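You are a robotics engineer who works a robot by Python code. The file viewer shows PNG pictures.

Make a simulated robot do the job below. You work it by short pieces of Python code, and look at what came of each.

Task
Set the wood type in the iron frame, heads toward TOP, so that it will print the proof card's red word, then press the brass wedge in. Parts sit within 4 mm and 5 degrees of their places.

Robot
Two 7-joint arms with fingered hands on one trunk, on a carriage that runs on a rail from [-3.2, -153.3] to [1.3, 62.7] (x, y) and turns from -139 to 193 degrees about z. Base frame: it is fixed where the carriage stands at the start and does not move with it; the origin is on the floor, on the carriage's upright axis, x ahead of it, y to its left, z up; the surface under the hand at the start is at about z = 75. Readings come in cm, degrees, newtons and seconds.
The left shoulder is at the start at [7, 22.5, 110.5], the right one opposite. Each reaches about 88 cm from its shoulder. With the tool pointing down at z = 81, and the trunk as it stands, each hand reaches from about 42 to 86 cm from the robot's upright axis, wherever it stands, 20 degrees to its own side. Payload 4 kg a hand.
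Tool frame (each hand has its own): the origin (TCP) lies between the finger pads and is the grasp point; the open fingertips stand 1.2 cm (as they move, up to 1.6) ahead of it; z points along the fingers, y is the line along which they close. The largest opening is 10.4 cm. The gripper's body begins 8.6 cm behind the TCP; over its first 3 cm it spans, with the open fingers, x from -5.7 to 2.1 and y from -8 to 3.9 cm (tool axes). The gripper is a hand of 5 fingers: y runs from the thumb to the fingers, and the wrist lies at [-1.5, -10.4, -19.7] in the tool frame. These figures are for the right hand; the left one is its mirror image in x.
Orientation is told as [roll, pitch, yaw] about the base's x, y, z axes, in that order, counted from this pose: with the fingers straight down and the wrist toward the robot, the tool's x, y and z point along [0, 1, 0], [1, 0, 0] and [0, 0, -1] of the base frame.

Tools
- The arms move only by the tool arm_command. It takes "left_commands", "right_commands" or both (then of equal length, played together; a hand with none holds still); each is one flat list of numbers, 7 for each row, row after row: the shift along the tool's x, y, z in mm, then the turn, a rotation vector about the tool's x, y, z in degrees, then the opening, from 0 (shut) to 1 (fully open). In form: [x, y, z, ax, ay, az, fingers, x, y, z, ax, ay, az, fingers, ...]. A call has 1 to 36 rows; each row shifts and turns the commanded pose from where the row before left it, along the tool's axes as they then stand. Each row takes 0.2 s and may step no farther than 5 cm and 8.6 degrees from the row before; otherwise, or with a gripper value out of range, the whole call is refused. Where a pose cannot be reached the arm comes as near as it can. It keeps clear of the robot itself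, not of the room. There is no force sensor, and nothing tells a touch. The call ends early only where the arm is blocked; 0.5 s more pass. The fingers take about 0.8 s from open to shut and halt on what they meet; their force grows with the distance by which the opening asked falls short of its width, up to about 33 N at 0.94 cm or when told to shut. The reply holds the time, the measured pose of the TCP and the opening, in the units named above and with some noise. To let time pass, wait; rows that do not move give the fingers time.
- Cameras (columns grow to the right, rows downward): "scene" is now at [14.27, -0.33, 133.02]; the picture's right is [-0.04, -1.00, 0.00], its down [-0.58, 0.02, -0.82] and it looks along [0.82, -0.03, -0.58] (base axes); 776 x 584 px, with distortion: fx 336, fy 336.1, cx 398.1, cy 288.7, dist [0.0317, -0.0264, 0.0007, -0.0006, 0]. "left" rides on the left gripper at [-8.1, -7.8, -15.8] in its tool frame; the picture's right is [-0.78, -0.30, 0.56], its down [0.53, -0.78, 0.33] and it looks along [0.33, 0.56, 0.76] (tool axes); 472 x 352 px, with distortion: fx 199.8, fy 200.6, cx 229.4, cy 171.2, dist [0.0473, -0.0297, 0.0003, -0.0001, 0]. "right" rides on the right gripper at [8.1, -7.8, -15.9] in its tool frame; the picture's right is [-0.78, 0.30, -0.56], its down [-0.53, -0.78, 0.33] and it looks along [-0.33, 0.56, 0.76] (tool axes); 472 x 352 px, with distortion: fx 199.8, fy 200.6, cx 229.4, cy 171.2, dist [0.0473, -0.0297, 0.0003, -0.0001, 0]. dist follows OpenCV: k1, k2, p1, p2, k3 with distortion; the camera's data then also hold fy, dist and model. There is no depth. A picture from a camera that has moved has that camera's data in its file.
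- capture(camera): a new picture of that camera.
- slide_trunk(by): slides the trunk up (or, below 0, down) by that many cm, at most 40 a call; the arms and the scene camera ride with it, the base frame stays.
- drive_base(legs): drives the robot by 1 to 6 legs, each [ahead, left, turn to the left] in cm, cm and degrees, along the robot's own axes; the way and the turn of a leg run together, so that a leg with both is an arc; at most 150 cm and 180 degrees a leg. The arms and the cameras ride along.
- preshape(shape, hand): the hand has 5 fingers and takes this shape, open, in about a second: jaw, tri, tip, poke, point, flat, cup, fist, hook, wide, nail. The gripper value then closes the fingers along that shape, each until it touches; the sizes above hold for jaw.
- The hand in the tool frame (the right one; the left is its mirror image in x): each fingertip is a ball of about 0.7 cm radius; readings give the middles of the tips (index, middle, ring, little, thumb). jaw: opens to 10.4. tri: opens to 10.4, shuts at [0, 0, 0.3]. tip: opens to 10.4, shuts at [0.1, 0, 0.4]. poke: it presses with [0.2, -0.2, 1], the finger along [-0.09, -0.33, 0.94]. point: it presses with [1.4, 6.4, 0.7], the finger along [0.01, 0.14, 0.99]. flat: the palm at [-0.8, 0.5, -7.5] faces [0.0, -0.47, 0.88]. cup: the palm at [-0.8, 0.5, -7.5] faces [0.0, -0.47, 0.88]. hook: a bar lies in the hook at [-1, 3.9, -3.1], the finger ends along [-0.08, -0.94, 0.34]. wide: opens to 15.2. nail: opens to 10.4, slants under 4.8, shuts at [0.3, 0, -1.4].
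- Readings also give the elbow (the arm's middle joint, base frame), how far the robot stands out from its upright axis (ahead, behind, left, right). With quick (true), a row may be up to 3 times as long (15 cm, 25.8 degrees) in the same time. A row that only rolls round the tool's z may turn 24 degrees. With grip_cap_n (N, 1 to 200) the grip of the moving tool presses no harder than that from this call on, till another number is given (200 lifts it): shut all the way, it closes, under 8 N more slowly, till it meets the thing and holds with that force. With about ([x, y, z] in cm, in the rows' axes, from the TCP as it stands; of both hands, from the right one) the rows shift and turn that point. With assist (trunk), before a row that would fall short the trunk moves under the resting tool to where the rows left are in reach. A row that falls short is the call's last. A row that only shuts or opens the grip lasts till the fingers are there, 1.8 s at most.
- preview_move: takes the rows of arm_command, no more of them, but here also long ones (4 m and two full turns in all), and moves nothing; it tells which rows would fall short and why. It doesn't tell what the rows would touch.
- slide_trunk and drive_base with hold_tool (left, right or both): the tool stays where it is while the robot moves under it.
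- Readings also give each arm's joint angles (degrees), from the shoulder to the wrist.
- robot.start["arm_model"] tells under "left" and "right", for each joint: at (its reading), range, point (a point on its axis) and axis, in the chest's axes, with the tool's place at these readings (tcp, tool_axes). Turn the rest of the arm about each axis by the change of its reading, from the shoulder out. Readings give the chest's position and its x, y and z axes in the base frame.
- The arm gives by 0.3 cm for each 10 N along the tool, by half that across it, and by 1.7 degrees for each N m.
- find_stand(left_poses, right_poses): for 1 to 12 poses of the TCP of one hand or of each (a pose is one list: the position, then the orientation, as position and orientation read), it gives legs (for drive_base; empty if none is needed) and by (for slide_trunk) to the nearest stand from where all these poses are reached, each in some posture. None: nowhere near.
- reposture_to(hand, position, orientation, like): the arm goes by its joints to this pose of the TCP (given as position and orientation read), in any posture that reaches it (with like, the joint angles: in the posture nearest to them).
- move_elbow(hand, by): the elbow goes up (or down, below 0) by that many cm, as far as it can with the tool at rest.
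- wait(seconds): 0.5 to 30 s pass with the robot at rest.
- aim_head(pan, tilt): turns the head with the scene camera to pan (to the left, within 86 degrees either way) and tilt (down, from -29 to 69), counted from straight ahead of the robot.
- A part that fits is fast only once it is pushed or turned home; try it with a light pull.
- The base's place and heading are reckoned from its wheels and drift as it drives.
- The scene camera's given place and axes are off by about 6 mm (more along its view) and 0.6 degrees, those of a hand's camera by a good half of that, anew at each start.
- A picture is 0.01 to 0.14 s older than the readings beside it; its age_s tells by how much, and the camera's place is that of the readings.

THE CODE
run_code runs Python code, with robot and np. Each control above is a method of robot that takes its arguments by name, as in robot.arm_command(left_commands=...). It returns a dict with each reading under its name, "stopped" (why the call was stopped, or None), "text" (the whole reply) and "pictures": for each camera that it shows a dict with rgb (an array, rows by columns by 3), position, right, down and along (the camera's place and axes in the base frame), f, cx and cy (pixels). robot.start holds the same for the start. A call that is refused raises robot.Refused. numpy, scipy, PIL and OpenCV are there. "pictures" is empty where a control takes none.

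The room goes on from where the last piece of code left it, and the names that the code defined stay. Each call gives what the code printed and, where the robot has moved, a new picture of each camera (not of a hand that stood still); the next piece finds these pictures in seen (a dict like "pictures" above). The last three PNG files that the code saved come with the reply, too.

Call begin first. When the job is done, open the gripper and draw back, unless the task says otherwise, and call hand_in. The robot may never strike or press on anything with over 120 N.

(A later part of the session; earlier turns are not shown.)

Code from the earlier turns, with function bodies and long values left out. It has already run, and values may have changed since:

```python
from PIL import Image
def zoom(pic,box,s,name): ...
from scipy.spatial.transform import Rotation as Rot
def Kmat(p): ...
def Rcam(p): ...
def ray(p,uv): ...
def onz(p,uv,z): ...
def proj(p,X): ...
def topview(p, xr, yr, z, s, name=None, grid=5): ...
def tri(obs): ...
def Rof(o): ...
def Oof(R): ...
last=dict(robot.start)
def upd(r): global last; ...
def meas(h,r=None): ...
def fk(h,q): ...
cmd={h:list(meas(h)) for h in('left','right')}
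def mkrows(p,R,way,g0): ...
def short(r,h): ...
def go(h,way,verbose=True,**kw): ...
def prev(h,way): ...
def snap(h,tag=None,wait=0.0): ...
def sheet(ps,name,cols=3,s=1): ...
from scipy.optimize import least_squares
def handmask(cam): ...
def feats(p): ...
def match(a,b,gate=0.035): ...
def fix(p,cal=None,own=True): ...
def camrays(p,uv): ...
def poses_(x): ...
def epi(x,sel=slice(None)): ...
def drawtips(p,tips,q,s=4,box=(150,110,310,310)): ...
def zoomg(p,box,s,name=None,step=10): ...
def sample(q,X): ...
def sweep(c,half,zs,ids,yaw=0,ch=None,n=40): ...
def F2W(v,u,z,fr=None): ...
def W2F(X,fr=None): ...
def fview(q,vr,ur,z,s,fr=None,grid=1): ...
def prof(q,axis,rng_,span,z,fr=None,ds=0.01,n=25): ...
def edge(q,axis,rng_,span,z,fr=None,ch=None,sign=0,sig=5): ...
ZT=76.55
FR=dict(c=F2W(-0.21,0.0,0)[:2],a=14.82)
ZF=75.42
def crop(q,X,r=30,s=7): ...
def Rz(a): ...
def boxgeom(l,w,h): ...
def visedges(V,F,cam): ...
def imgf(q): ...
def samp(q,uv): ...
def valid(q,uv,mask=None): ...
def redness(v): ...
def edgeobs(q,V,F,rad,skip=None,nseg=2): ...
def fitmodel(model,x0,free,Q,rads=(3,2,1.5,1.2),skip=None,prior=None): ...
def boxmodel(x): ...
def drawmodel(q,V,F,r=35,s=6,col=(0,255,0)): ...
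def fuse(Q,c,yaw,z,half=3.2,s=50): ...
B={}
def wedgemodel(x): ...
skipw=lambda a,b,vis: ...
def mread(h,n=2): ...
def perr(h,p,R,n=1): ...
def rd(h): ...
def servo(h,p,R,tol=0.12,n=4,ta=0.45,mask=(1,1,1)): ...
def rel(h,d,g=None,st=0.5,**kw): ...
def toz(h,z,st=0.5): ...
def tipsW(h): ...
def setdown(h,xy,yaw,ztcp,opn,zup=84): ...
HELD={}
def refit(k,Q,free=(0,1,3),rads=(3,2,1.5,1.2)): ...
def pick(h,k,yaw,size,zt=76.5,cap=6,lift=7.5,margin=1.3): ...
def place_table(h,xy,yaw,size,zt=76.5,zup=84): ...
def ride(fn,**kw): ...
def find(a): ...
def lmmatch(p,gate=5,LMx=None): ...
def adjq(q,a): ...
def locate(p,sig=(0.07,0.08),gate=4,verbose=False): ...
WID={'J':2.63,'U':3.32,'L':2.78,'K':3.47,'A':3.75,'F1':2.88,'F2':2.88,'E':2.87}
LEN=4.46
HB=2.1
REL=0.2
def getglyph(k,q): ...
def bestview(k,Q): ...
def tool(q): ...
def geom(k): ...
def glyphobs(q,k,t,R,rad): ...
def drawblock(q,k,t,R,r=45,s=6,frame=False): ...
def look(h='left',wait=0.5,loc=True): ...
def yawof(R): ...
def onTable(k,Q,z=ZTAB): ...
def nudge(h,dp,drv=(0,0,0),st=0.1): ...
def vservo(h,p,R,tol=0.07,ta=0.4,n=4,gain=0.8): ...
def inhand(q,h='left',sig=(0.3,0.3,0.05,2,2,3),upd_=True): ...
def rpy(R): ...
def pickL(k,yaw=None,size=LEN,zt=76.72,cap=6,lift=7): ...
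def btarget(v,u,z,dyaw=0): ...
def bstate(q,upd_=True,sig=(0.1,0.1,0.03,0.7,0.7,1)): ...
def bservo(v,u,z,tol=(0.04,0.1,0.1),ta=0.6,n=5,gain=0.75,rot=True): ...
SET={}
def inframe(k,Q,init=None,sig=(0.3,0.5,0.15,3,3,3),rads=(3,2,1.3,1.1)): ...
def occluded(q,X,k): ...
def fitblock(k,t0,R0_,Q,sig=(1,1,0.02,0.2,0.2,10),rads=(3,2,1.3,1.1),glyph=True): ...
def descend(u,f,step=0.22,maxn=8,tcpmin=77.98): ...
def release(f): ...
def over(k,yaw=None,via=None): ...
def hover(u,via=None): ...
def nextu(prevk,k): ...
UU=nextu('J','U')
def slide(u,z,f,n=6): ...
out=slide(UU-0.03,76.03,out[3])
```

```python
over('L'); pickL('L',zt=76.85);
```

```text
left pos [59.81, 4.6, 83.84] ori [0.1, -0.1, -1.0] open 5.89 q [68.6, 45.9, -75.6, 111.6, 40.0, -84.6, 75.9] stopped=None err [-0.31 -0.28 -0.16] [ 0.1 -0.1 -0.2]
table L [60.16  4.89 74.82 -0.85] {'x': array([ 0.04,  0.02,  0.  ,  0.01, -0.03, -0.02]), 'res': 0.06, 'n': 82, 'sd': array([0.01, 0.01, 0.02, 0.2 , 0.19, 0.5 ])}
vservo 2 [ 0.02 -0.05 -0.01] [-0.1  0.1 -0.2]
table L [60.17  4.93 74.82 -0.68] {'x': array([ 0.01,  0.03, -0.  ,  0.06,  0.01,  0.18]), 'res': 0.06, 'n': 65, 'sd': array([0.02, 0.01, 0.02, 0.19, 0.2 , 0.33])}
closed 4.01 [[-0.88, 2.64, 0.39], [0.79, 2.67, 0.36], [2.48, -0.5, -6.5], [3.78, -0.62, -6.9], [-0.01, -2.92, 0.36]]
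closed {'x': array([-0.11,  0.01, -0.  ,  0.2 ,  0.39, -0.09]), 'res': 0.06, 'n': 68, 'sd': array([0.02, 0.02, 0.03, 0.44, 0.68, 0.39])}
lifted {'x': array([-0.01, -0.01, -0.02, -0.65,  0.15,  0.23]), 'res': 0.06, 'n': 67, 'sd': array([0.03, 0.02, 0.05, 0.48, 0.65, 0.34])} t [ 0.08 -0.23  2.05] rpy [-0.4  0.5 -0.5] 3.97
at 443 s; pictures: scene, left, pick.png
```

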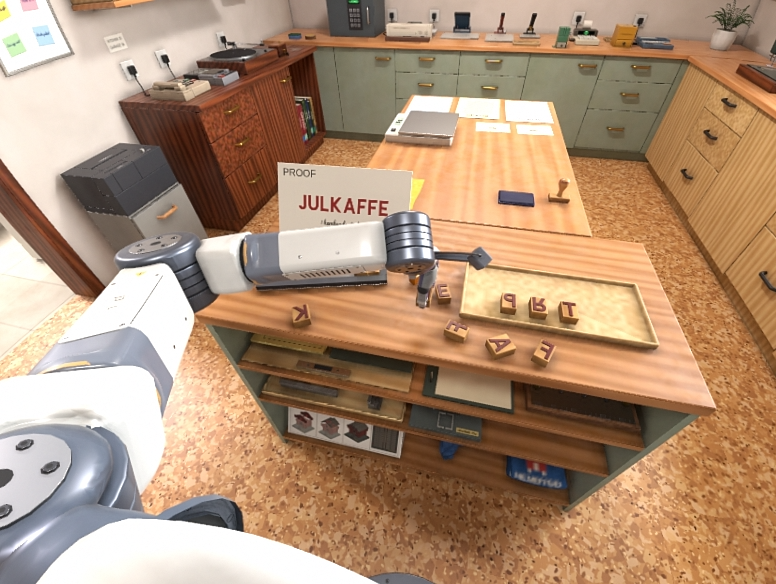

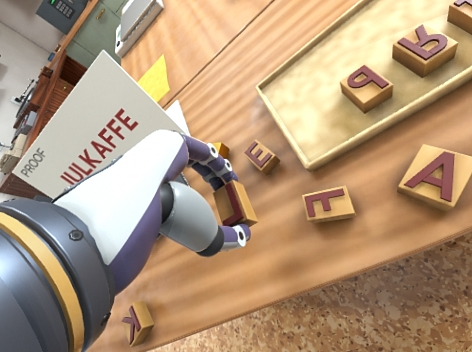

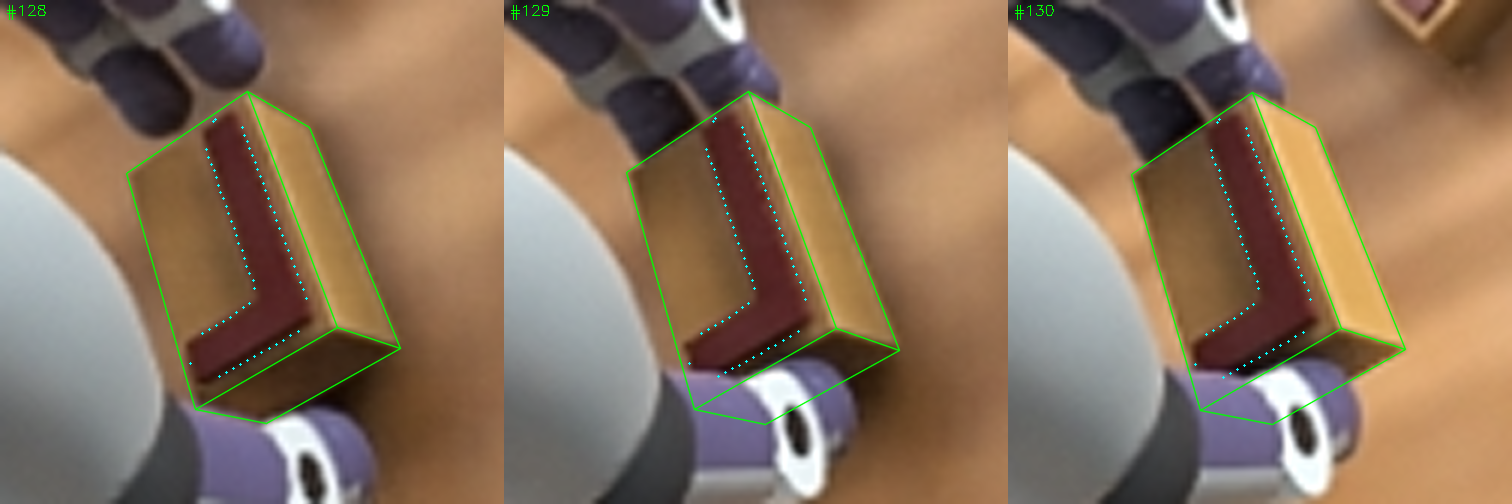

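```python
def insert(prevk,via=None):
    k=HELD['left']['k']; U0=nextu(prevk,k); print('target u',round(U0,2))
    out=hover(U0+0.6,via)
    assert abs(out[3][0])<0.075 and abs(out[4][2])<1.2,'not lined up'
    out=descend(U0+0.5,out[3],tcpmin=78.06)
    assert out[5] and out[3][2]<ZT-0.3,'not in'
    z=out[3][2]+0.06
    nudge('left',[0,0,0.12])
    out=slide(U0-0.03,z,out[3])
    assert out[3][1]<U0+0.2 and out[3][2]<ZT-0.25
    return release(out[3])
Qr=insert('U')
```

```text
target u -6.22
  block v,u,z [-0.3  -5.75 78.23] rot [ 0.2  0.2 -0.3] slip [-0.01 -0.02  0.    0.29  0.11  0.04] res 0.07 cmd-tool [0.25 0.19 0.47]
  block v,u,z [-0.04 -5.65 76.87] rot [0.8 0.1 0.1] slip [ 0.01  0.01  0.    0.59 -0.08 -0.08] res 0.06 cmd-tool [0.28 0.27 0.51]
  block v,u,z [ 0.06 -5.59 76.96] rot [ 0.3 -0.   0. ] slip [ 0.   -0.    0.    0.16 -0.17 -0.04] res 0.06 cmd-tool [0.22 0.21 0.44]
  block v,u,z [ 0.06 -5.63 76.87] rot [-0.1 -0.1  0.1] slip [ 0.    0.    0.    0.1  -0.12  0.06] res 0.06 cmd-tool [0.18 0.21 0.49]
  block v,u,z [-0.04 -5.7  76.85] rot [-0.  -0.1 -0. ] slip [-0.   -0.    0.    0.05 -0.01 -0.11] res 0.07 cmd-tool [0.21 0.3  0.53]
  block v,u,z [-0.07 -5.7  76.86] rot [0.8 0.2 0.3] slip [-0.   -0.   -0.    0.8   0.31  0.35] res 0.07 cmd-tool [0.24 0.39 0.56]
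  block v,u,z [ 0.05 -5.59 76.92] rot [-0.1  0.  -1.3] slip [-0.02  0.06  0.01 -0.41 -0.18 -1.1 ] res 0.06 cmd-tool [0.17 0.37 0.54]
left pos [71.51, 25.65, 78.94] ori [-1.3, -0.4, 14.0] open 3.92 q [63.9, 59.9, -73.2, 87.4, 44.9, -62.2, 63.9] stopped=None
Traceback (most recent call last):
  File "code60", line 13, in <module>
    Qr=insert('U')
  File "code60", line 5, in insert
    assert abs(out[3][0])<0.075 and abs(out[4][2])<1.2,'not lined up'
           ^^^^^^^^^^^^^^^^^^^^^^^^^^^^^^^^^^^^^^^^^^^
AssertionError: not lined up
at 455 s; pictures: scene, left, hover.png
```

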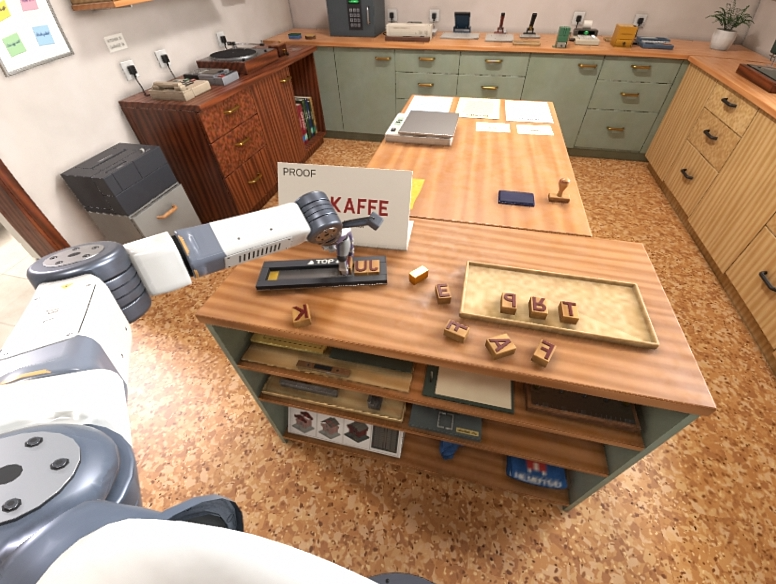

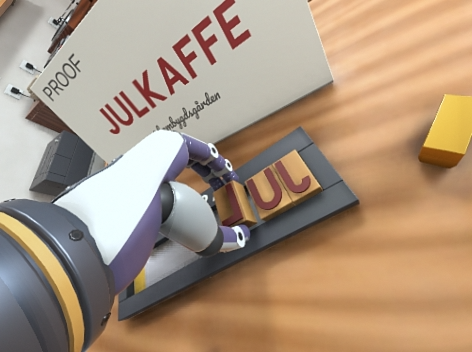

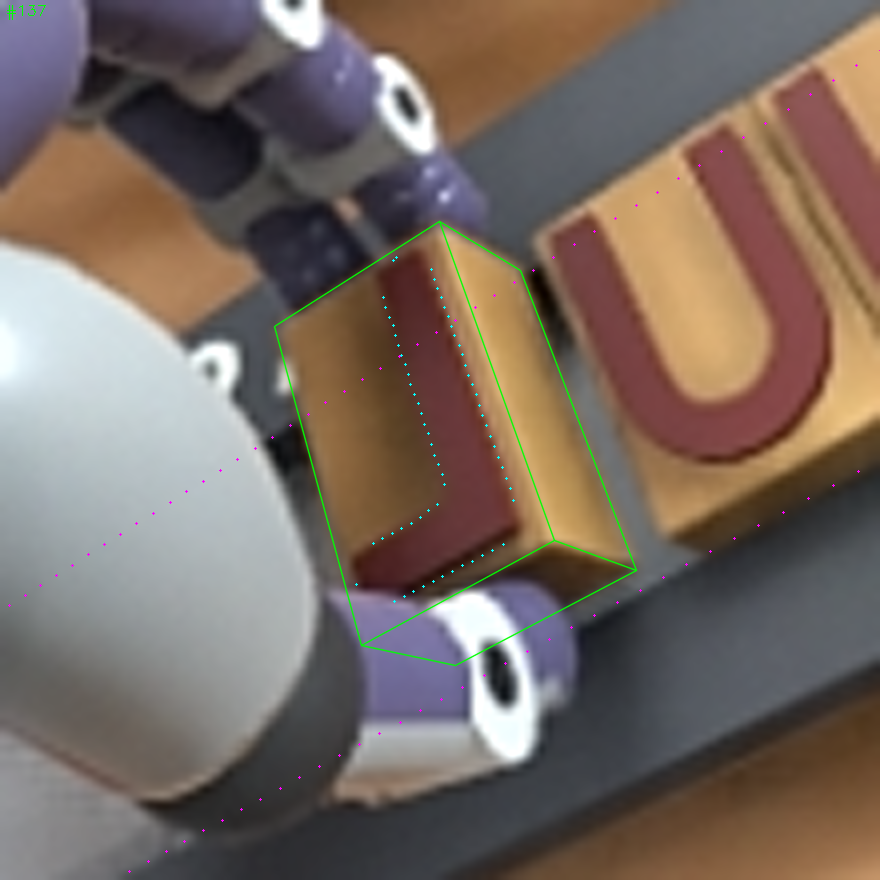

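```python
def insert(prevk,via=None,again=False):
    k=HELD['left']['k']; U0=nextu(prevk,k); print('target u',round(U0,2))
    out=bservo(0,U0+0.6,ZT+0.35,tol=(0.05,0.15,0.12),ta=0.9,n=7,gain=0.55) if again else hover(U0+0.6,via)
    assert abs(out[3][0])<0.075 and abs(out[4][2])<1.2,'not lined up'
    out=descend(U0+0.5,out[3],tcpmin=78.06)
    assert out[5] and out[3][2]<ZT-0.3,'not in'
    z=out[3][2]+0.06
    nudge('left',[0,0,0.12])
    out=slide(U0-0.03,z,out[3])
    assert out[3][1]<U0+0.2 and out[3][2]<ZT-0.25
    return release(out[3])
bservo.__defaults__=((0.05,0.15,0.12),0.9,7,0.55,True)
Qr=insert('U',again=True)
```

```text
target u -6.22
  block v,u,z [ 0.07 -5.59 76.92] rot [-0.4  0.3 -1.3] slip [ 0.04 -0.    0.01 -0.25  0.26 -0.03] res 0.07 cmd-tool [0.18 0.36 0.53]
  block v,u,z [-0.08 -5.6  76.93] rot [-0.1  0.3  0.7] slip [-0.02 -0.06  0.   -0.17  0.02  1.34] res 0.08 cmd-tool [0.28 0.33 0.52]
  block v,u,z [ 0.09 -5.48 77.01] rot [-0.1 -0.4 -0.3] slip [-0.02  0.05  0.   -0.02 -0.17 -0.49] res 0.06 cmd-tool [0.18 0.21 0.43]
  block v,u,z [ 0.04 -5.62 76.97] rot [ 0.1 -0.2  0.2] slip [ 0.01 -0.    0.    0.11 -0.31 -0.04] res 0.06 cmd-tool [0.16 0.28 0.41]
  block v,u,z [-0.05 -5.59 76.66] rot [ 0.4 -0.5  0.1] slip [ 0.01  0.01 -0.01  0.33 -0.35 -0.14] res 0.06 cmd-tool [0.26 0.24 0.49]
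  block v,u,z [-0.03 -5.67 76.4 ] rot [ 0.7 -0.1 -0. ] slip [-0.01  0.01 -0.01  0.33  0.38 -0.08] res 0.06 cmd-tool [0.25 0.27 0.52]
  block v,u,z [ 0.02 -5.65 76.27] rot [ 0.8  0.  -0. ] slip [-0.02  0.01 -0.01  0.09  0.15  0.02] res 0.08 cmd-tool [0.2  0.22 0.42]
  block v,u,z [ 0.05 -5.72 76.08] rot [ 0.4 -0.4 -0.1] slip [-0.   -0.07 -0.01 -0.41 -0.47 -0.04] res 0.06 cmd-tool [0.19 0.17 0.38]
  block v,u,z [ 0.03 -6.07 76.19] rot [ 0.6 -0.7  0.4] slip [ 0.01 -0.06  0.    0.23 -0.22  0.49] res 0.07 cmd-tool [0.17 0.27 0.39]
  block v,u,z [ 0.01 -6.14 76.14] rot [ 0.7 -0.6  0.1] slip [ 0.03  0.08  0.01  0.05  0.01 -0.38] res 0.06 cmd-tool [0.21 0.25 0.42]
  block v,u,z [ 0.   -6.13 76.14] rot [ 1.  -0.6 -0.2] slip [-0.01  0.01  0.    0.3   0.06 -0.31] res 0.06 cmd-tool [0.23 0.15 0.42]
set L v,u,z [-0.04 -6.14 75.43] rot [0.1 0.4 0.3] res 0.06 204 sd [0.01 0.01 0.03 0.82 0.45 0.28]
set J v,u,z [ -0.02 -12.35  75.39] rot [-0.6  0.1  0.4] res 0.06 151 sd [0.02 0.01 0.04 0.8  0.52 0.31]
set U v,u,z [-0.02 -9.3  75.41] rot [0.1 0.1 0.1] res 0.06 234 sd [0.01 0.01 0.03 0.73 0.48 0.28]
at 478 s; pictures: scene, left, down.png, set.png
```

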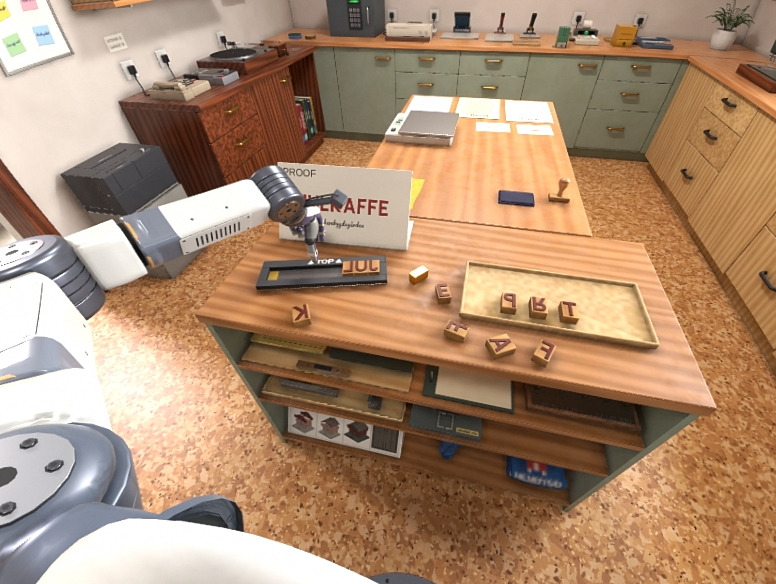

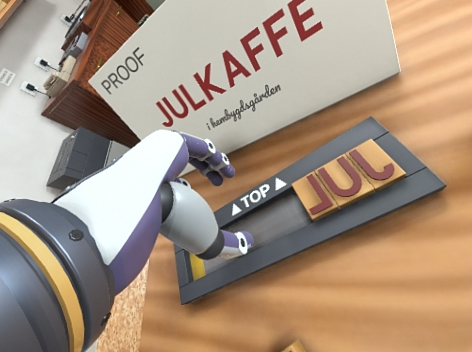

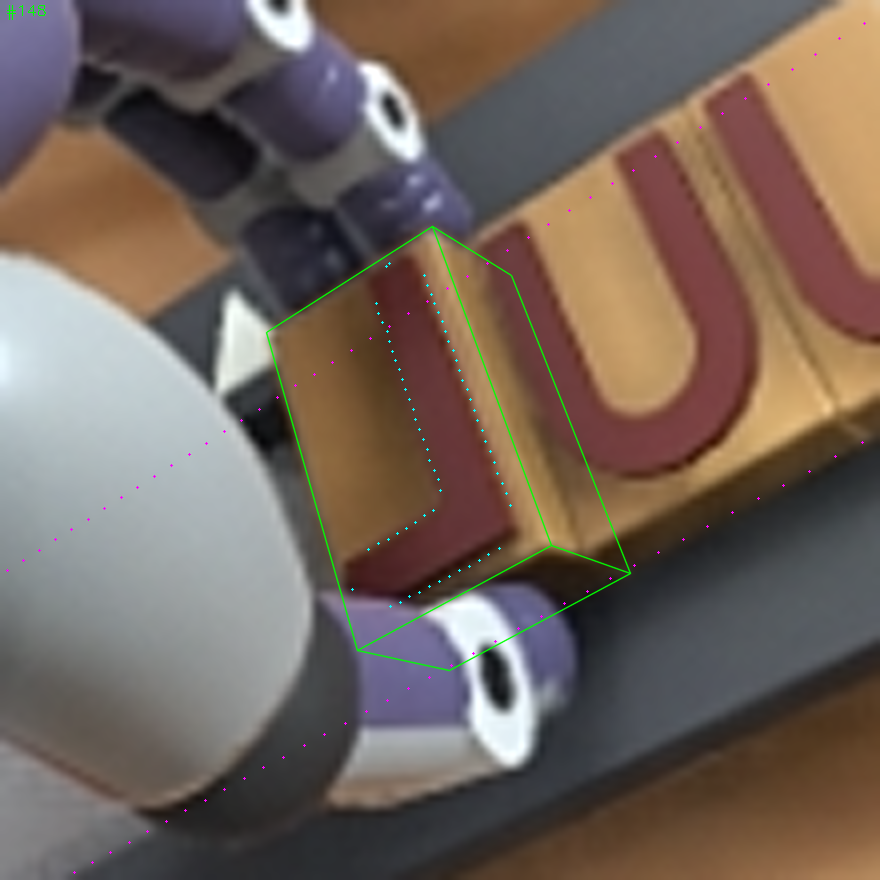

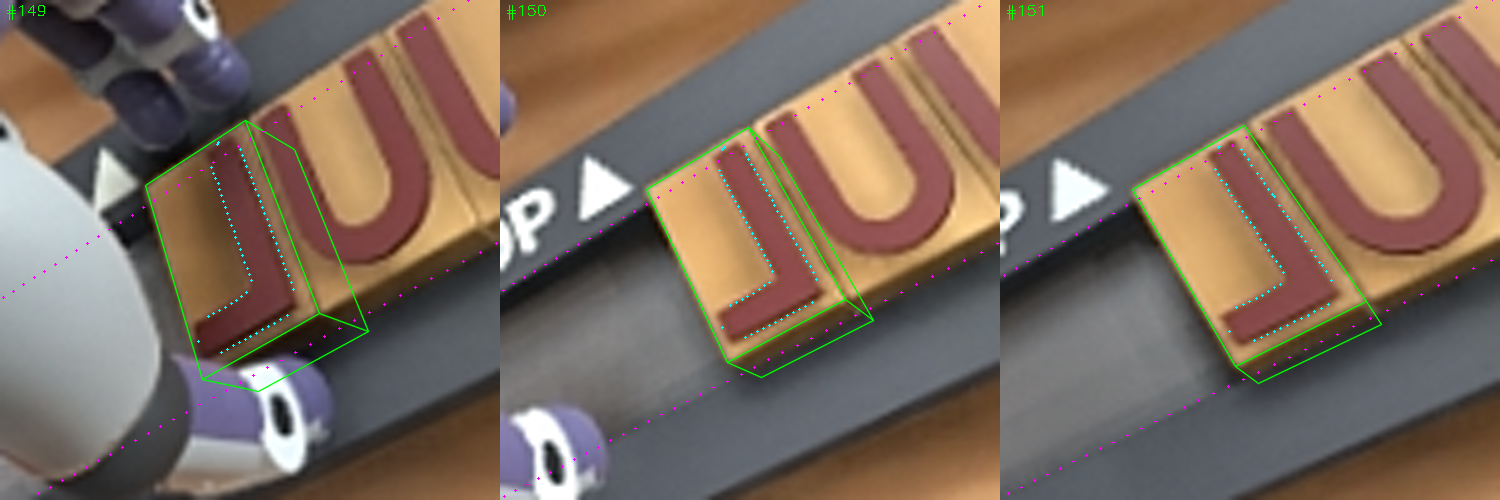

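```python
over('K'); pickL('K',zt=76.85);
```

```text
left pos [55.67, 31.01, 83.64] ori [0.0, -0.1, 29.7] open 5.88 q [59.0, 82.4, -70.4, 122.2, 43.2, -79.7, 88.6] stopped=None err [ 0.01 -0.06 -0.36] [ 0.  -0.1  0.1]
table K [55.69 31.08 74.82 29.97] {'x': array([ 0.03, -0.01, -0.  ,  0.02, -0.02,  0.33]), 'res': 0.06, 'n': 101, 'sd': array([0.01, 0.01, 0.02, 0.19, 0.2 , 0.38])}
vservo 3 [-0.06 -0.   -0.01] [0.1 0.2 0.2]
table K [55.7  31.09 74.82 29.81] {'x': array([ 0.02,  0.  , -0.  ,  0.03, -0.  , -0.16]), 'res': 0.06, 'n': 82, 'sd': array([0.02, 0.01, 0.02, 0.18, 0.19, 0.26])}
closed 4.07 [[-0.9, 2.63, 0.42], [0.72, 2.68, 0.44], [2.45, -0.54, -6.55], [3.69, -0.62, -6.91], [0.05, -2.99, 0.32]]
closed {'x': array([-0.24,  0.03, -0.  ,  0.01,  0.2 , -0.9 ]), 'res': 0.06, 'n': 89, 'sd': array([0.02, 0.02, 0.03, 0.43, 0.65, 0.29])}
lifted {'x': array([ 0.01,  0.  , -0.01, -0.24, -0.43, -0.22]), 'res': 0.06, 'n': 90, 'sd': array([0.03, 0.02, 0.05, 0.45, 0.68, 0.3 ])} t [-0.01 -0.22  2.04] rpy [-0.2 -0.2 28.7] 4.07
at 495 s; pictures: scene, left, pick.png
```

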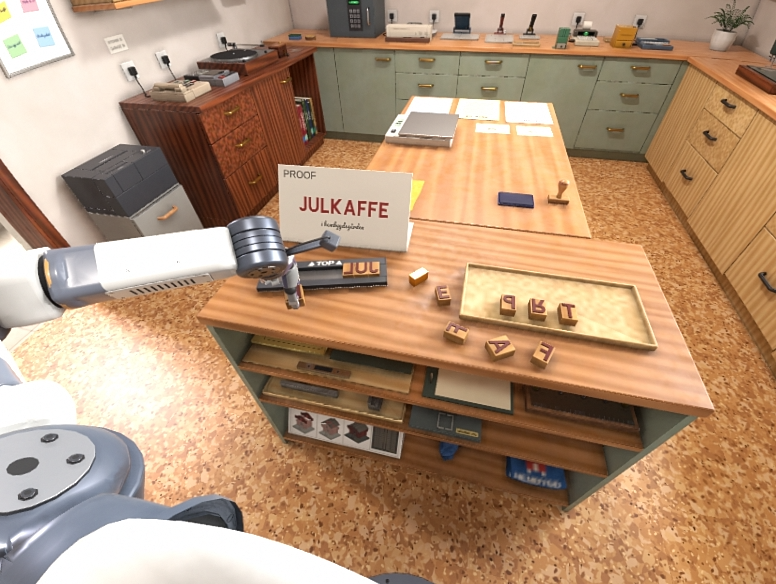

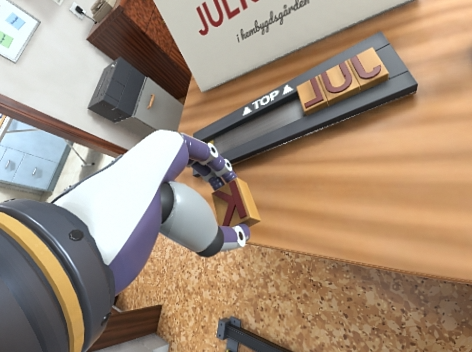

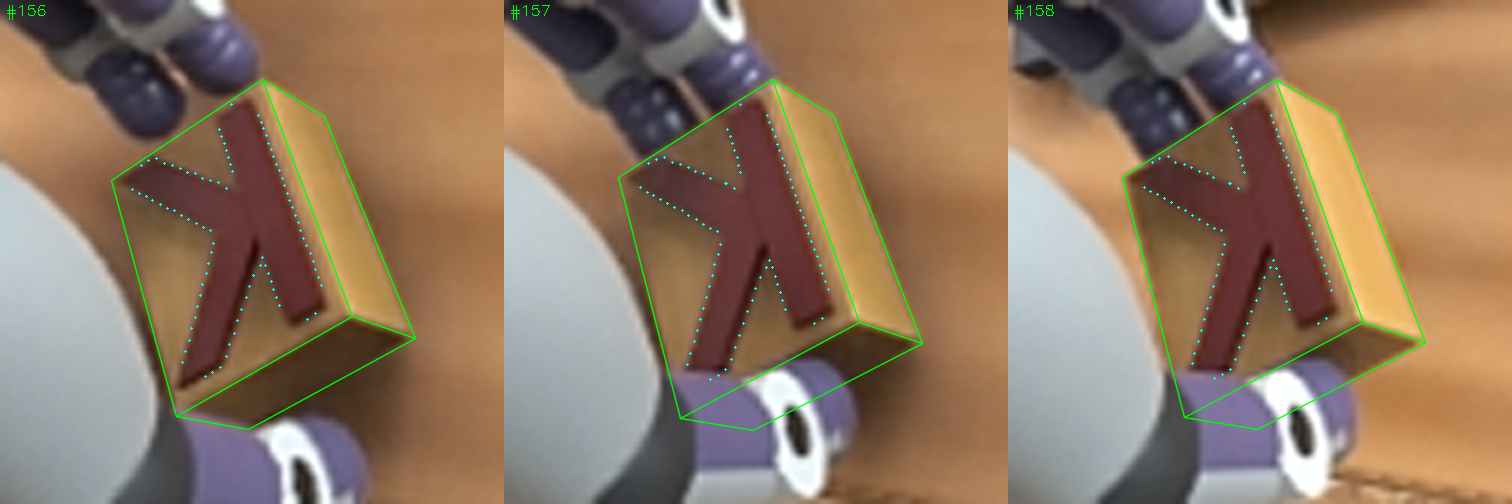

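```python
def slide(u,z,f,n=7):
    # slide toward the right end till the block stalls; over-travel limited to 0.3 cm
    f_start=f.copy(); tot=0.0; pt0=None
    for i in range(n):
        du=-0.2 if f[1]>u+0.2 else -0.13
        d=np.array([-0.5*f[0],du,0.6*(z-f[2]) if i else 0.0])
        nudge('left',Rz(FR['a'])@d,st=0.06); tot+=-du
        q=look(); t,R,f,a=bstate(q)
        over_=tot-(f_start[1]-f[1])
        if (over_>0.2 and f[1]<u+0.25) or over_>0.4 or abs(a[0])>3.5: break
    print('  overtravel',round(over_,2))
    Image.fromarray(drawblock(q,HELD['left']['k'],t,R,55,8,True)).save('down.png')
    nudge('left',Rz(FR['a'])@[0,max(0,over_-0.08)*0.8,0],st=0.06)
    return q,t,R,f,a
Qr=insert('L')
```

```text
target u -3.02
  block v,u,z [-0.25 -2.64 78.24] rot [0.2 0.3 0.2] slip [-0.   -0.   -0.    0.17  0.23  0.07] res 0.06 cmd-tool [0.17 0.28 0.45]
  block v,u,z [-0.1  -2.42 76.93] rot [ 0.4  0.3 -0.3] slip [ 0.01  0.01 -0.    0.2  -0.1  -0.01] res 0.06 cmd-tool [0.26 0.33 0.42]
  block v,u,z [-0.06 -2.43 76.93] rot [ 0.1 -0.2 -0.3] slip [ 0.    0.   -0.    0.19  0.04  0.03] res 0.06 cmd-tool [0.28 0.35 0.4 ]
  block v,u,z [ 0.05 -2.45 76.9 ] rot [ 0.1 -0.1  0.2] slip [-0.    0.   -0.   -0.02  0.05  0.01] res 0.06 cmd-tool [0.2  0.35 0.41]
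left pos [70.66, 28.81, 78.84] ori [-0.1, -0.1, 16.4] open 4.07 q [60.0, 62.4, -68.9, 88.0, 44.1, -63.4, 63.0] stopped=None
  block v,u,z [ 0.04 -2.53 76.69] rot [0.4 0.  0.2] slip [ 0.    0.01 -0.01  0.25  0.13  0.02] res 0.06 cmd-tool [0.16 0.4  0.39]
  block v,u,z [ 0.03 -2.45 76.49] rot [-0.   0.1  0.1] slip [-0.01 -0.01  0.01 -0.35  0.04 -0.09] res 0.06 cmd-tool [0.15 0.3  0.39]
  block v,u,z [-0.02 -2.46 76.31] rot [0.  0.5 0.2] slip [-0.02 -0.    0.01  0.06  0.41  0.06] res 0.06 cmd-tool [0.16 0.27 0.35]
  block v,u,z [-0.03 -2.46 75.99] rot [0.2 0.8 0.3] slip [-0.01 -0.01  0.01  0.1   0.29  0.09] res 0.06 cmd-tool [0.17 0.24 0.46]
  block v,u,z [-0.07 -2.68 76.18] rot [0.3 0.9 0.3] slip [-0.01  0.    0.    0.19  0.15 -0.01] res 0.06 cmd-tool [0.2  0.28 0.39]
  block v,u,z [-0.03 -2.86 76.06] rot [0.4 1.  0.3] slip [-0.04  0.01  0.    0.13  0.08  0.07] res 0.06 cmd-tool [0.16 0.27 0.43]
  block v,u,z [-0.07 -2.96 76.07] rot [0.7 1.2 0.3] slip [ 0.   -0.    0.    0.24  0.17 -0.06] res 0.06 cmd-tool [0.22 0.25 0.41]
  block v,u,z [-0.08 -3.02 76.15] rot [1.  1.3 0.3] slip [-0.01  0.03  0.    0.24  0.06 -0.06] res 0.06 cmd-tool [0.26 0.22 0.32]
  block v,u,z [-0.07 -3.   76.1 ] rot [1.1 1.4 0.3] slip [-0.05  0.11  0.01  0.17  0.15  0.07] res 0.05 cmd-tool [0.24 0.18 0.32]
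  overtravel 0.25
set K v,u,z [-0.01 -2.91 75.41] rot [0.2 0.  0.2] res 0.06 273 sd [0.01 0.01 0.02 0.69 0.49 0.2 ]
set J v,u,z [ -0.04 -12.33  75.42] rot [-0.2  0.6  0.3] res 0.06 155 sd [0.01 0.01 0.03 0.6  0.46 0.28]
set U v,u,z [-0.01 -9.29 75.42] rot [ 0.1  0.1 -0. ] res 0.07 237 sd [0.01 0.01 0.03 0.64 0.46 0.25]
set L v,u,z [-0.04 -6.2  75.43] rot [-0.5  0.4 -0.4] res 0.06 149 sd [0.02 0.01 0.04 0.85 0.48 0.28]
at 525 s; pictures: scene, left, hover.png, down.png, set.png
```

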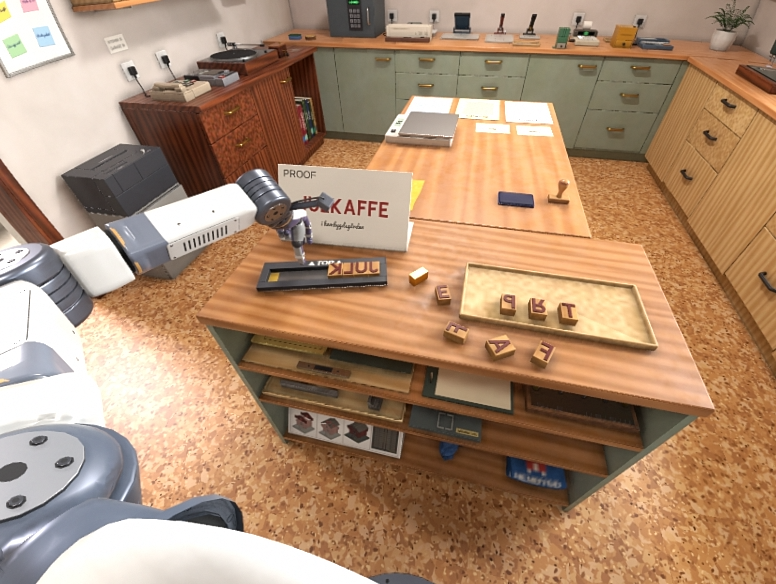

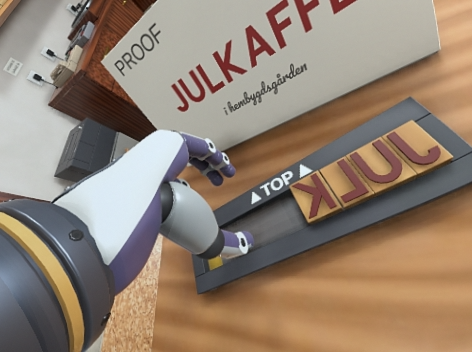

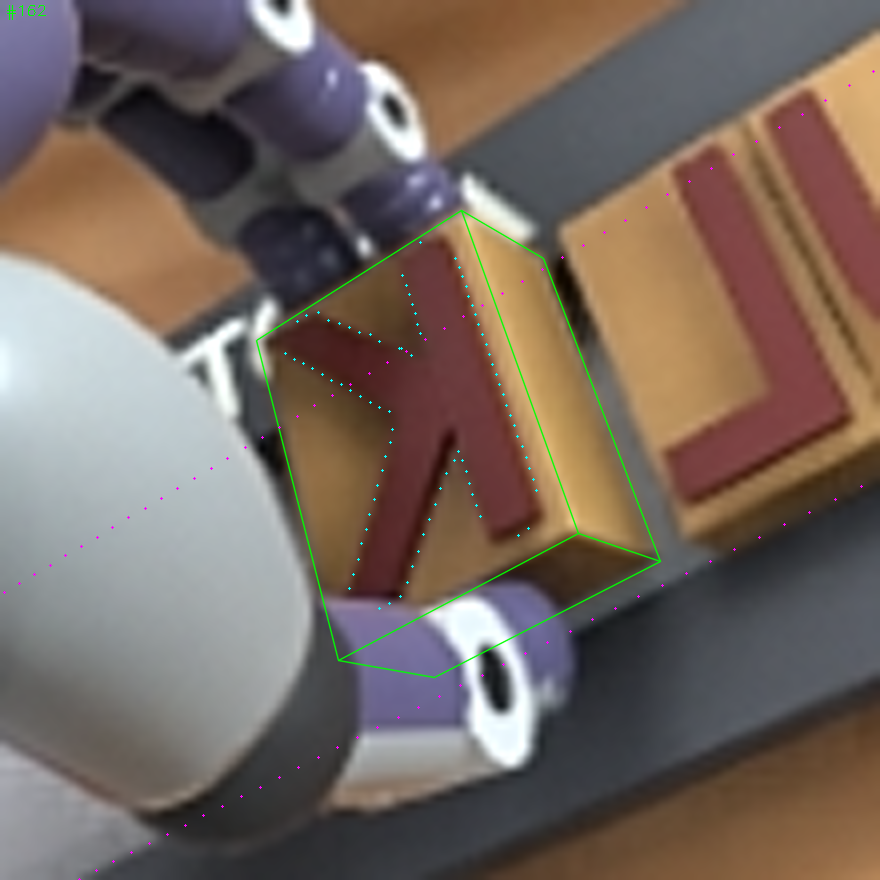

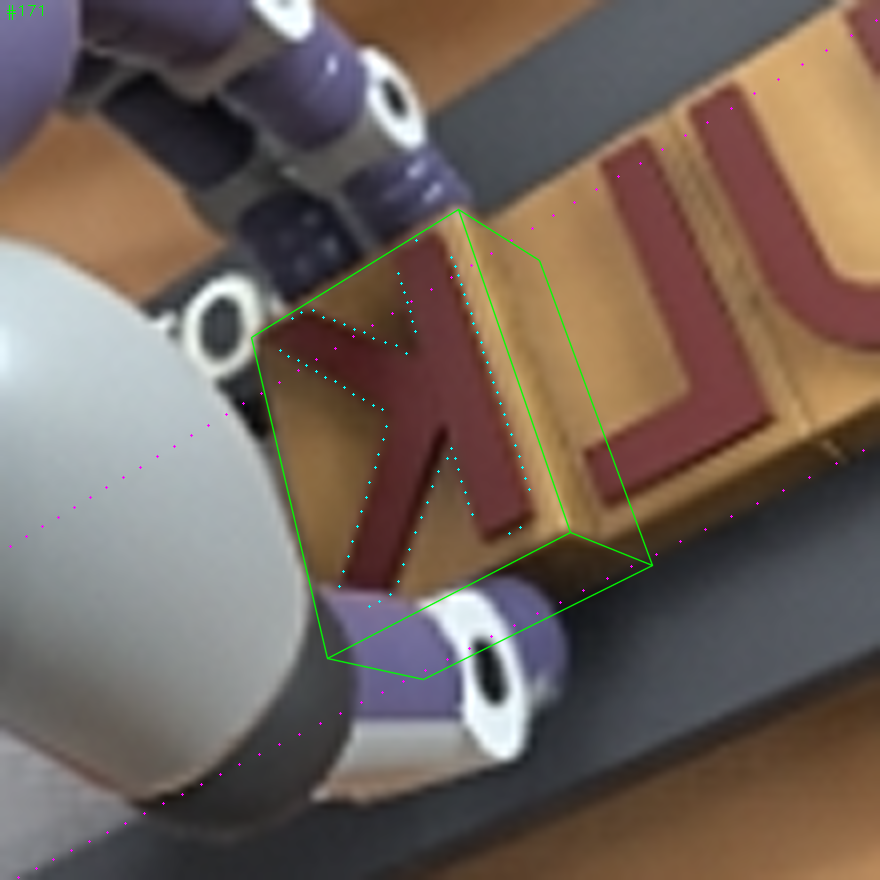

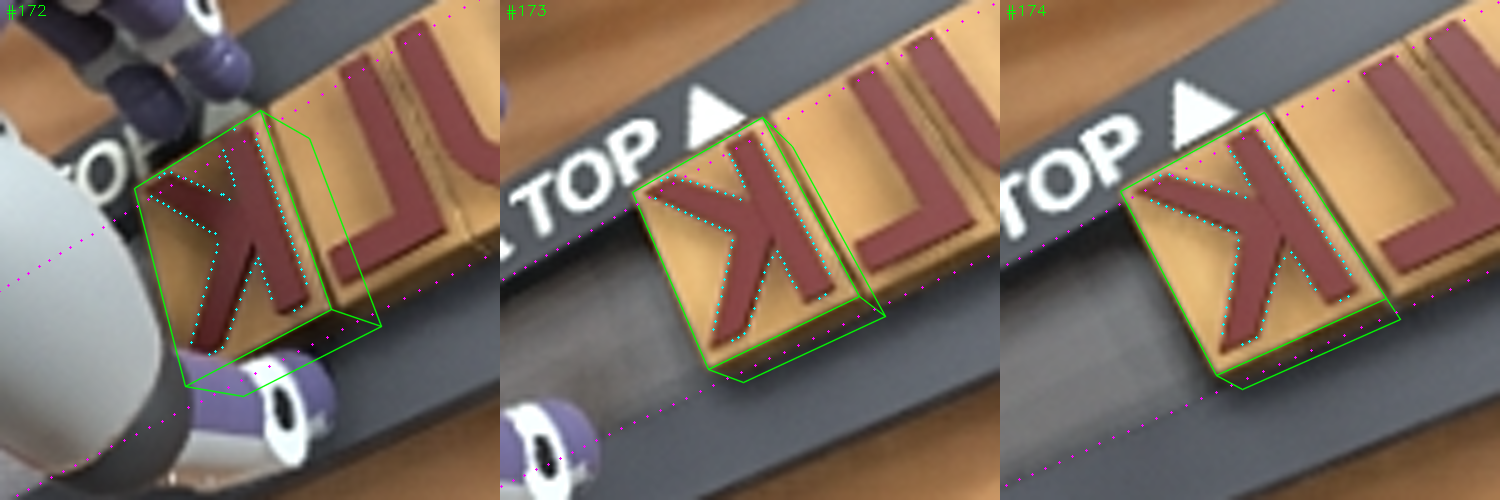

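```python
over('A',via=([58,10,86],[0,0,-20])); pickL('A',zt=76.85);
```

```text
left pos [55.22, -11.41, 83.93] ori [-0.3, 0.2, -59.7] open 5.85 q [69.6, 31.6, -75.9, 99.9, 61.1, -61.0, 21.5] stopped=None err [-0.47 -0.19 -0.07] [ 0.   0.4 -0.1]
table A [ 55.64 -11.19  74.82 -59.63] {'x': array([-0.06, -0.03,  0.  ,  0.01, -0.03, -0.04]), 'res': 0.06, 'n': 87, 'sd': array([0.01, 0.01, 0.02, 0.19, 0.19, 0.42])}
vservo 2 [-0.04 -0.03 -0.03] [ 0.3 -0.   0.3]
table A [ 55.66 -11.17  74.82 -59.57] {'x': array([-0.01,  0.03,  0.  ,  0.06,  0.  ,  0.06]), 'res': 0.06, 'n': 77, 'sd': array([0.02, 0.01, 0.02, 0.19, 0.2 , 0.38])}
closed 4.05 [[-0.94, 2.63, 0.39], [0.8, 2.74, 0.39], [2.41, -0.61, -6.45], [3.71, -0.53, -6.94], [0.01, -2.91, 0.26]]
closed {'x': array([-0.08,  0.01,  0.01,  0.72,  0.14, -0.28]), 'res': 0.06, 'n': 74, 'sd': array([0.02, 0.02, 0.03, 0.56, 0.72, 0.42])}
lifted {'x': array([-0.02, -0.  ,  0.02,  0.92,  0.58,  0.45]), 'res': 0.06, 'n': 74, 'sd': array([0.03, 0.02, 0.04, 0.57, 0.76, 0.42])} t [ 0.14 -0.22  1.98] rpy [  1.7   0.7 -59.4] 4.05
at 543 s; pictures: scene, left, pick.png
```

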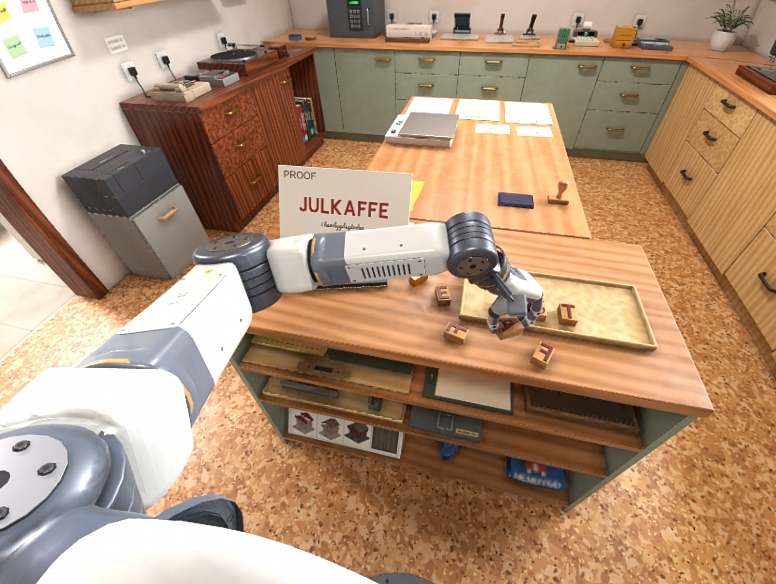

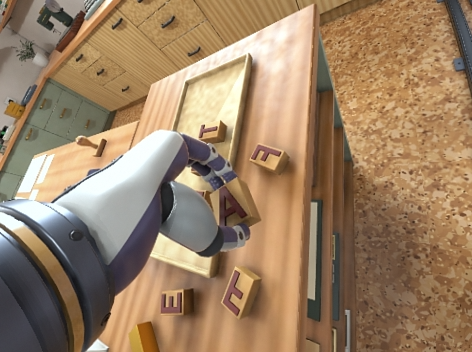

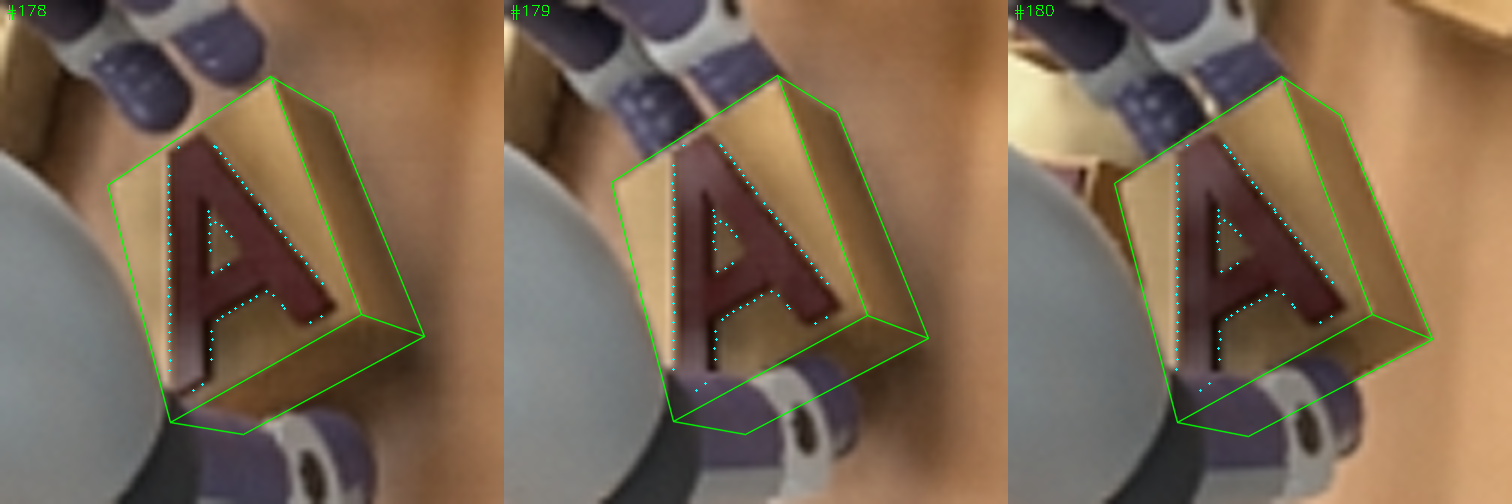

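```python
def slide(u,z,f,n=8):
    f_start=f.copy(); tot=0.0
    for i in range(n):
        du=-0.2 if f[1]>u+0.2 else -0.12
        d=np.array([-0.5*f[0],du,0.6*(z-f[2]) if i else 0.0])
        nudge('left',Rz(FR['a'])@d,st=0.06); tot+=-du
        fp=f; q=look(); t,R,f,a=bstate(q)
        over_=tot-(f_start[1]-f[1])
        if (over_>0.17 and f[1]<u+0.2 and fp[1]-f[1]<0.05) or over_>0.38 or abs(a[0])>3.5: break
    print('  overtravel',round(over_,2))
    Image.fromarray(drawblock(q,HELD['left']['k'],t,R,55,8,True)).save('down.png')
    return q,t,R,f,a
Qr=insert('K',via=([59,12,85],[0,0,-15]))
```

```text
target u 0.7
  block v,u,z [-0.24  1.05 78.18] rot [-0.5  0.2 -0.7] slip [-0.01 -0.    0.01 -0.51 -0.01 -0.34] res 0.06 cmd-tool [0.15 0.29 0.53]
  block v,u,z [ 0.08  1.16 76.98] rot [-0.4  0.   0.2] slip [ 0.   -0.01  0.01 -0.36 -0.17 -0.13] res 0.07 cmd-tool [0.05 0.39 0.46]
  block v,u,z [-0.03  1.25 76.98] rot [-0.4 -0.   0.1] slip [-0.   -0.    0.01 -0.06 -0.05 -0.06] res 0.06 cmd-tool [0.11 0.38 0.41]
left pos [69.58, 32.37, 78.87] ori [-1.1, -0.3, 15.6] open 4.02 q [58.2, 67.6, -68.7, 88.9, 46.8, -58.4, 60.4] stopped=None
  block v,u,z [ 0.    1.21 76.73] rot [ 0.1 -0.  -0.3] slip [ 0.01  0.01 -0.01  0.56  0.01  0.01] res 0.06 cmd-tool [0.1  0.42 0.44]
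  block v,u,z [ 0.05  1.24 76.67] rot [ 1.  -0.3 -0.5] slip [-0.03 -0.01  0.02  0.87 -0.29 -0.17] res 0.07 cmd-tool [0.03 0.4  0.3 ]
  block v,u,z [-0.    1.29 76.38] rot [ 1.5 -0.4 -0.4] slip [-0.   -0.   -0.    0.48 -0.15  0.11] res 0.06 cmd-tool [0.06 0.35 0.37]
  block v,u,z [-0.1   1.29 76.18] rot [ 1.9 -0.6 -0.6] slip [ 0.01  0.    0.    0.34 -0.15 -0.17] res 0.06 cmd-tool [0.18 0.34 0.35]
  block v,u,z [-0.01  1.22 76.13] rot [ 2.2 -0.5 -0.5] slip [-0.01  0.01 -0.    0.38  0.08  0.07] res 0.06 cmd-tool [0.1  0.36 0.31]
  block v,u,z [-0.01  1.   76.22] rot [ 2.3 -0.5 -0.5] slip [-0.02 -0.   -0.    0.16  0.08 -0.05] res 0.06 cmd-tool [0.08 0.39 0.34]
  block v,u,z [-0.02  0.91 76.19] rot [ 2.4 -0.4 -0.4] slip [ 0.    0.   -0.    0.03  0.05  0.08] res 0.07 cmd-tool [0.12 0.28 0.36]
  block v,u,z [-0.01  0.69 76.26] rot [ 2.6 -0.3 -0.2] slip [-0.01  0.04 -0.    0.22  0.12  0.26] res 0.06 cmd-tool [0.09 0.34 0.29]
  block v,u,z [-0.05  0.66 76.25] rot [2.6 0.3 0.1] slip [-0.02  0.06 -0.01 -0.07  0.59  0.24] res 0.11 cmd-tool [0.12 0.31 0.25]
  block v,u,z [-0.04  0.68 76.23] rot [2.6 0.3 0.4] slip [0.02 0.07 0.01 0.01 0.09 0.27] res 0.06 cmd-tool [0.17 0.25 0.25]
  overtravel 0.3
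set A v,u,z [ 0.02  0.7  75.41] rot [ 1.2 -0.1  0.6] res 0.06 238 sd [0.01 0.01 0.03 0.79 0.51 0.22]
set J v,u,z [ -0.04 -12.31  75.42] rot [0.5 0.8 0. ] res 0.06 135 sd [0.02 0.02 0.04 0.48 0.46 0.33]
set U v,u,z [-0.03 -9.3  75.44] rot [-0.2  0.3 -0.1] res 0.11 241 sd [0.01 0.01 0.03 0.47 0.43 0.27]
set L v,u,z [-0.04 -6.17 75.44] rot [ 0.1  0.4 -0.7] res 0.12 156 sd [0.02 0.01 0.04 0.85 0.46 0.28]
set K v,u,z [-0.01 -3.   75.41] rot [ 0.3 -0.2  0.3] res 0.06 192 sd [0.02 0.01 0.03 0.81 0.48 0.21]
at 574 s; pictures: scene, left, hover.png, down.png, set.png
```

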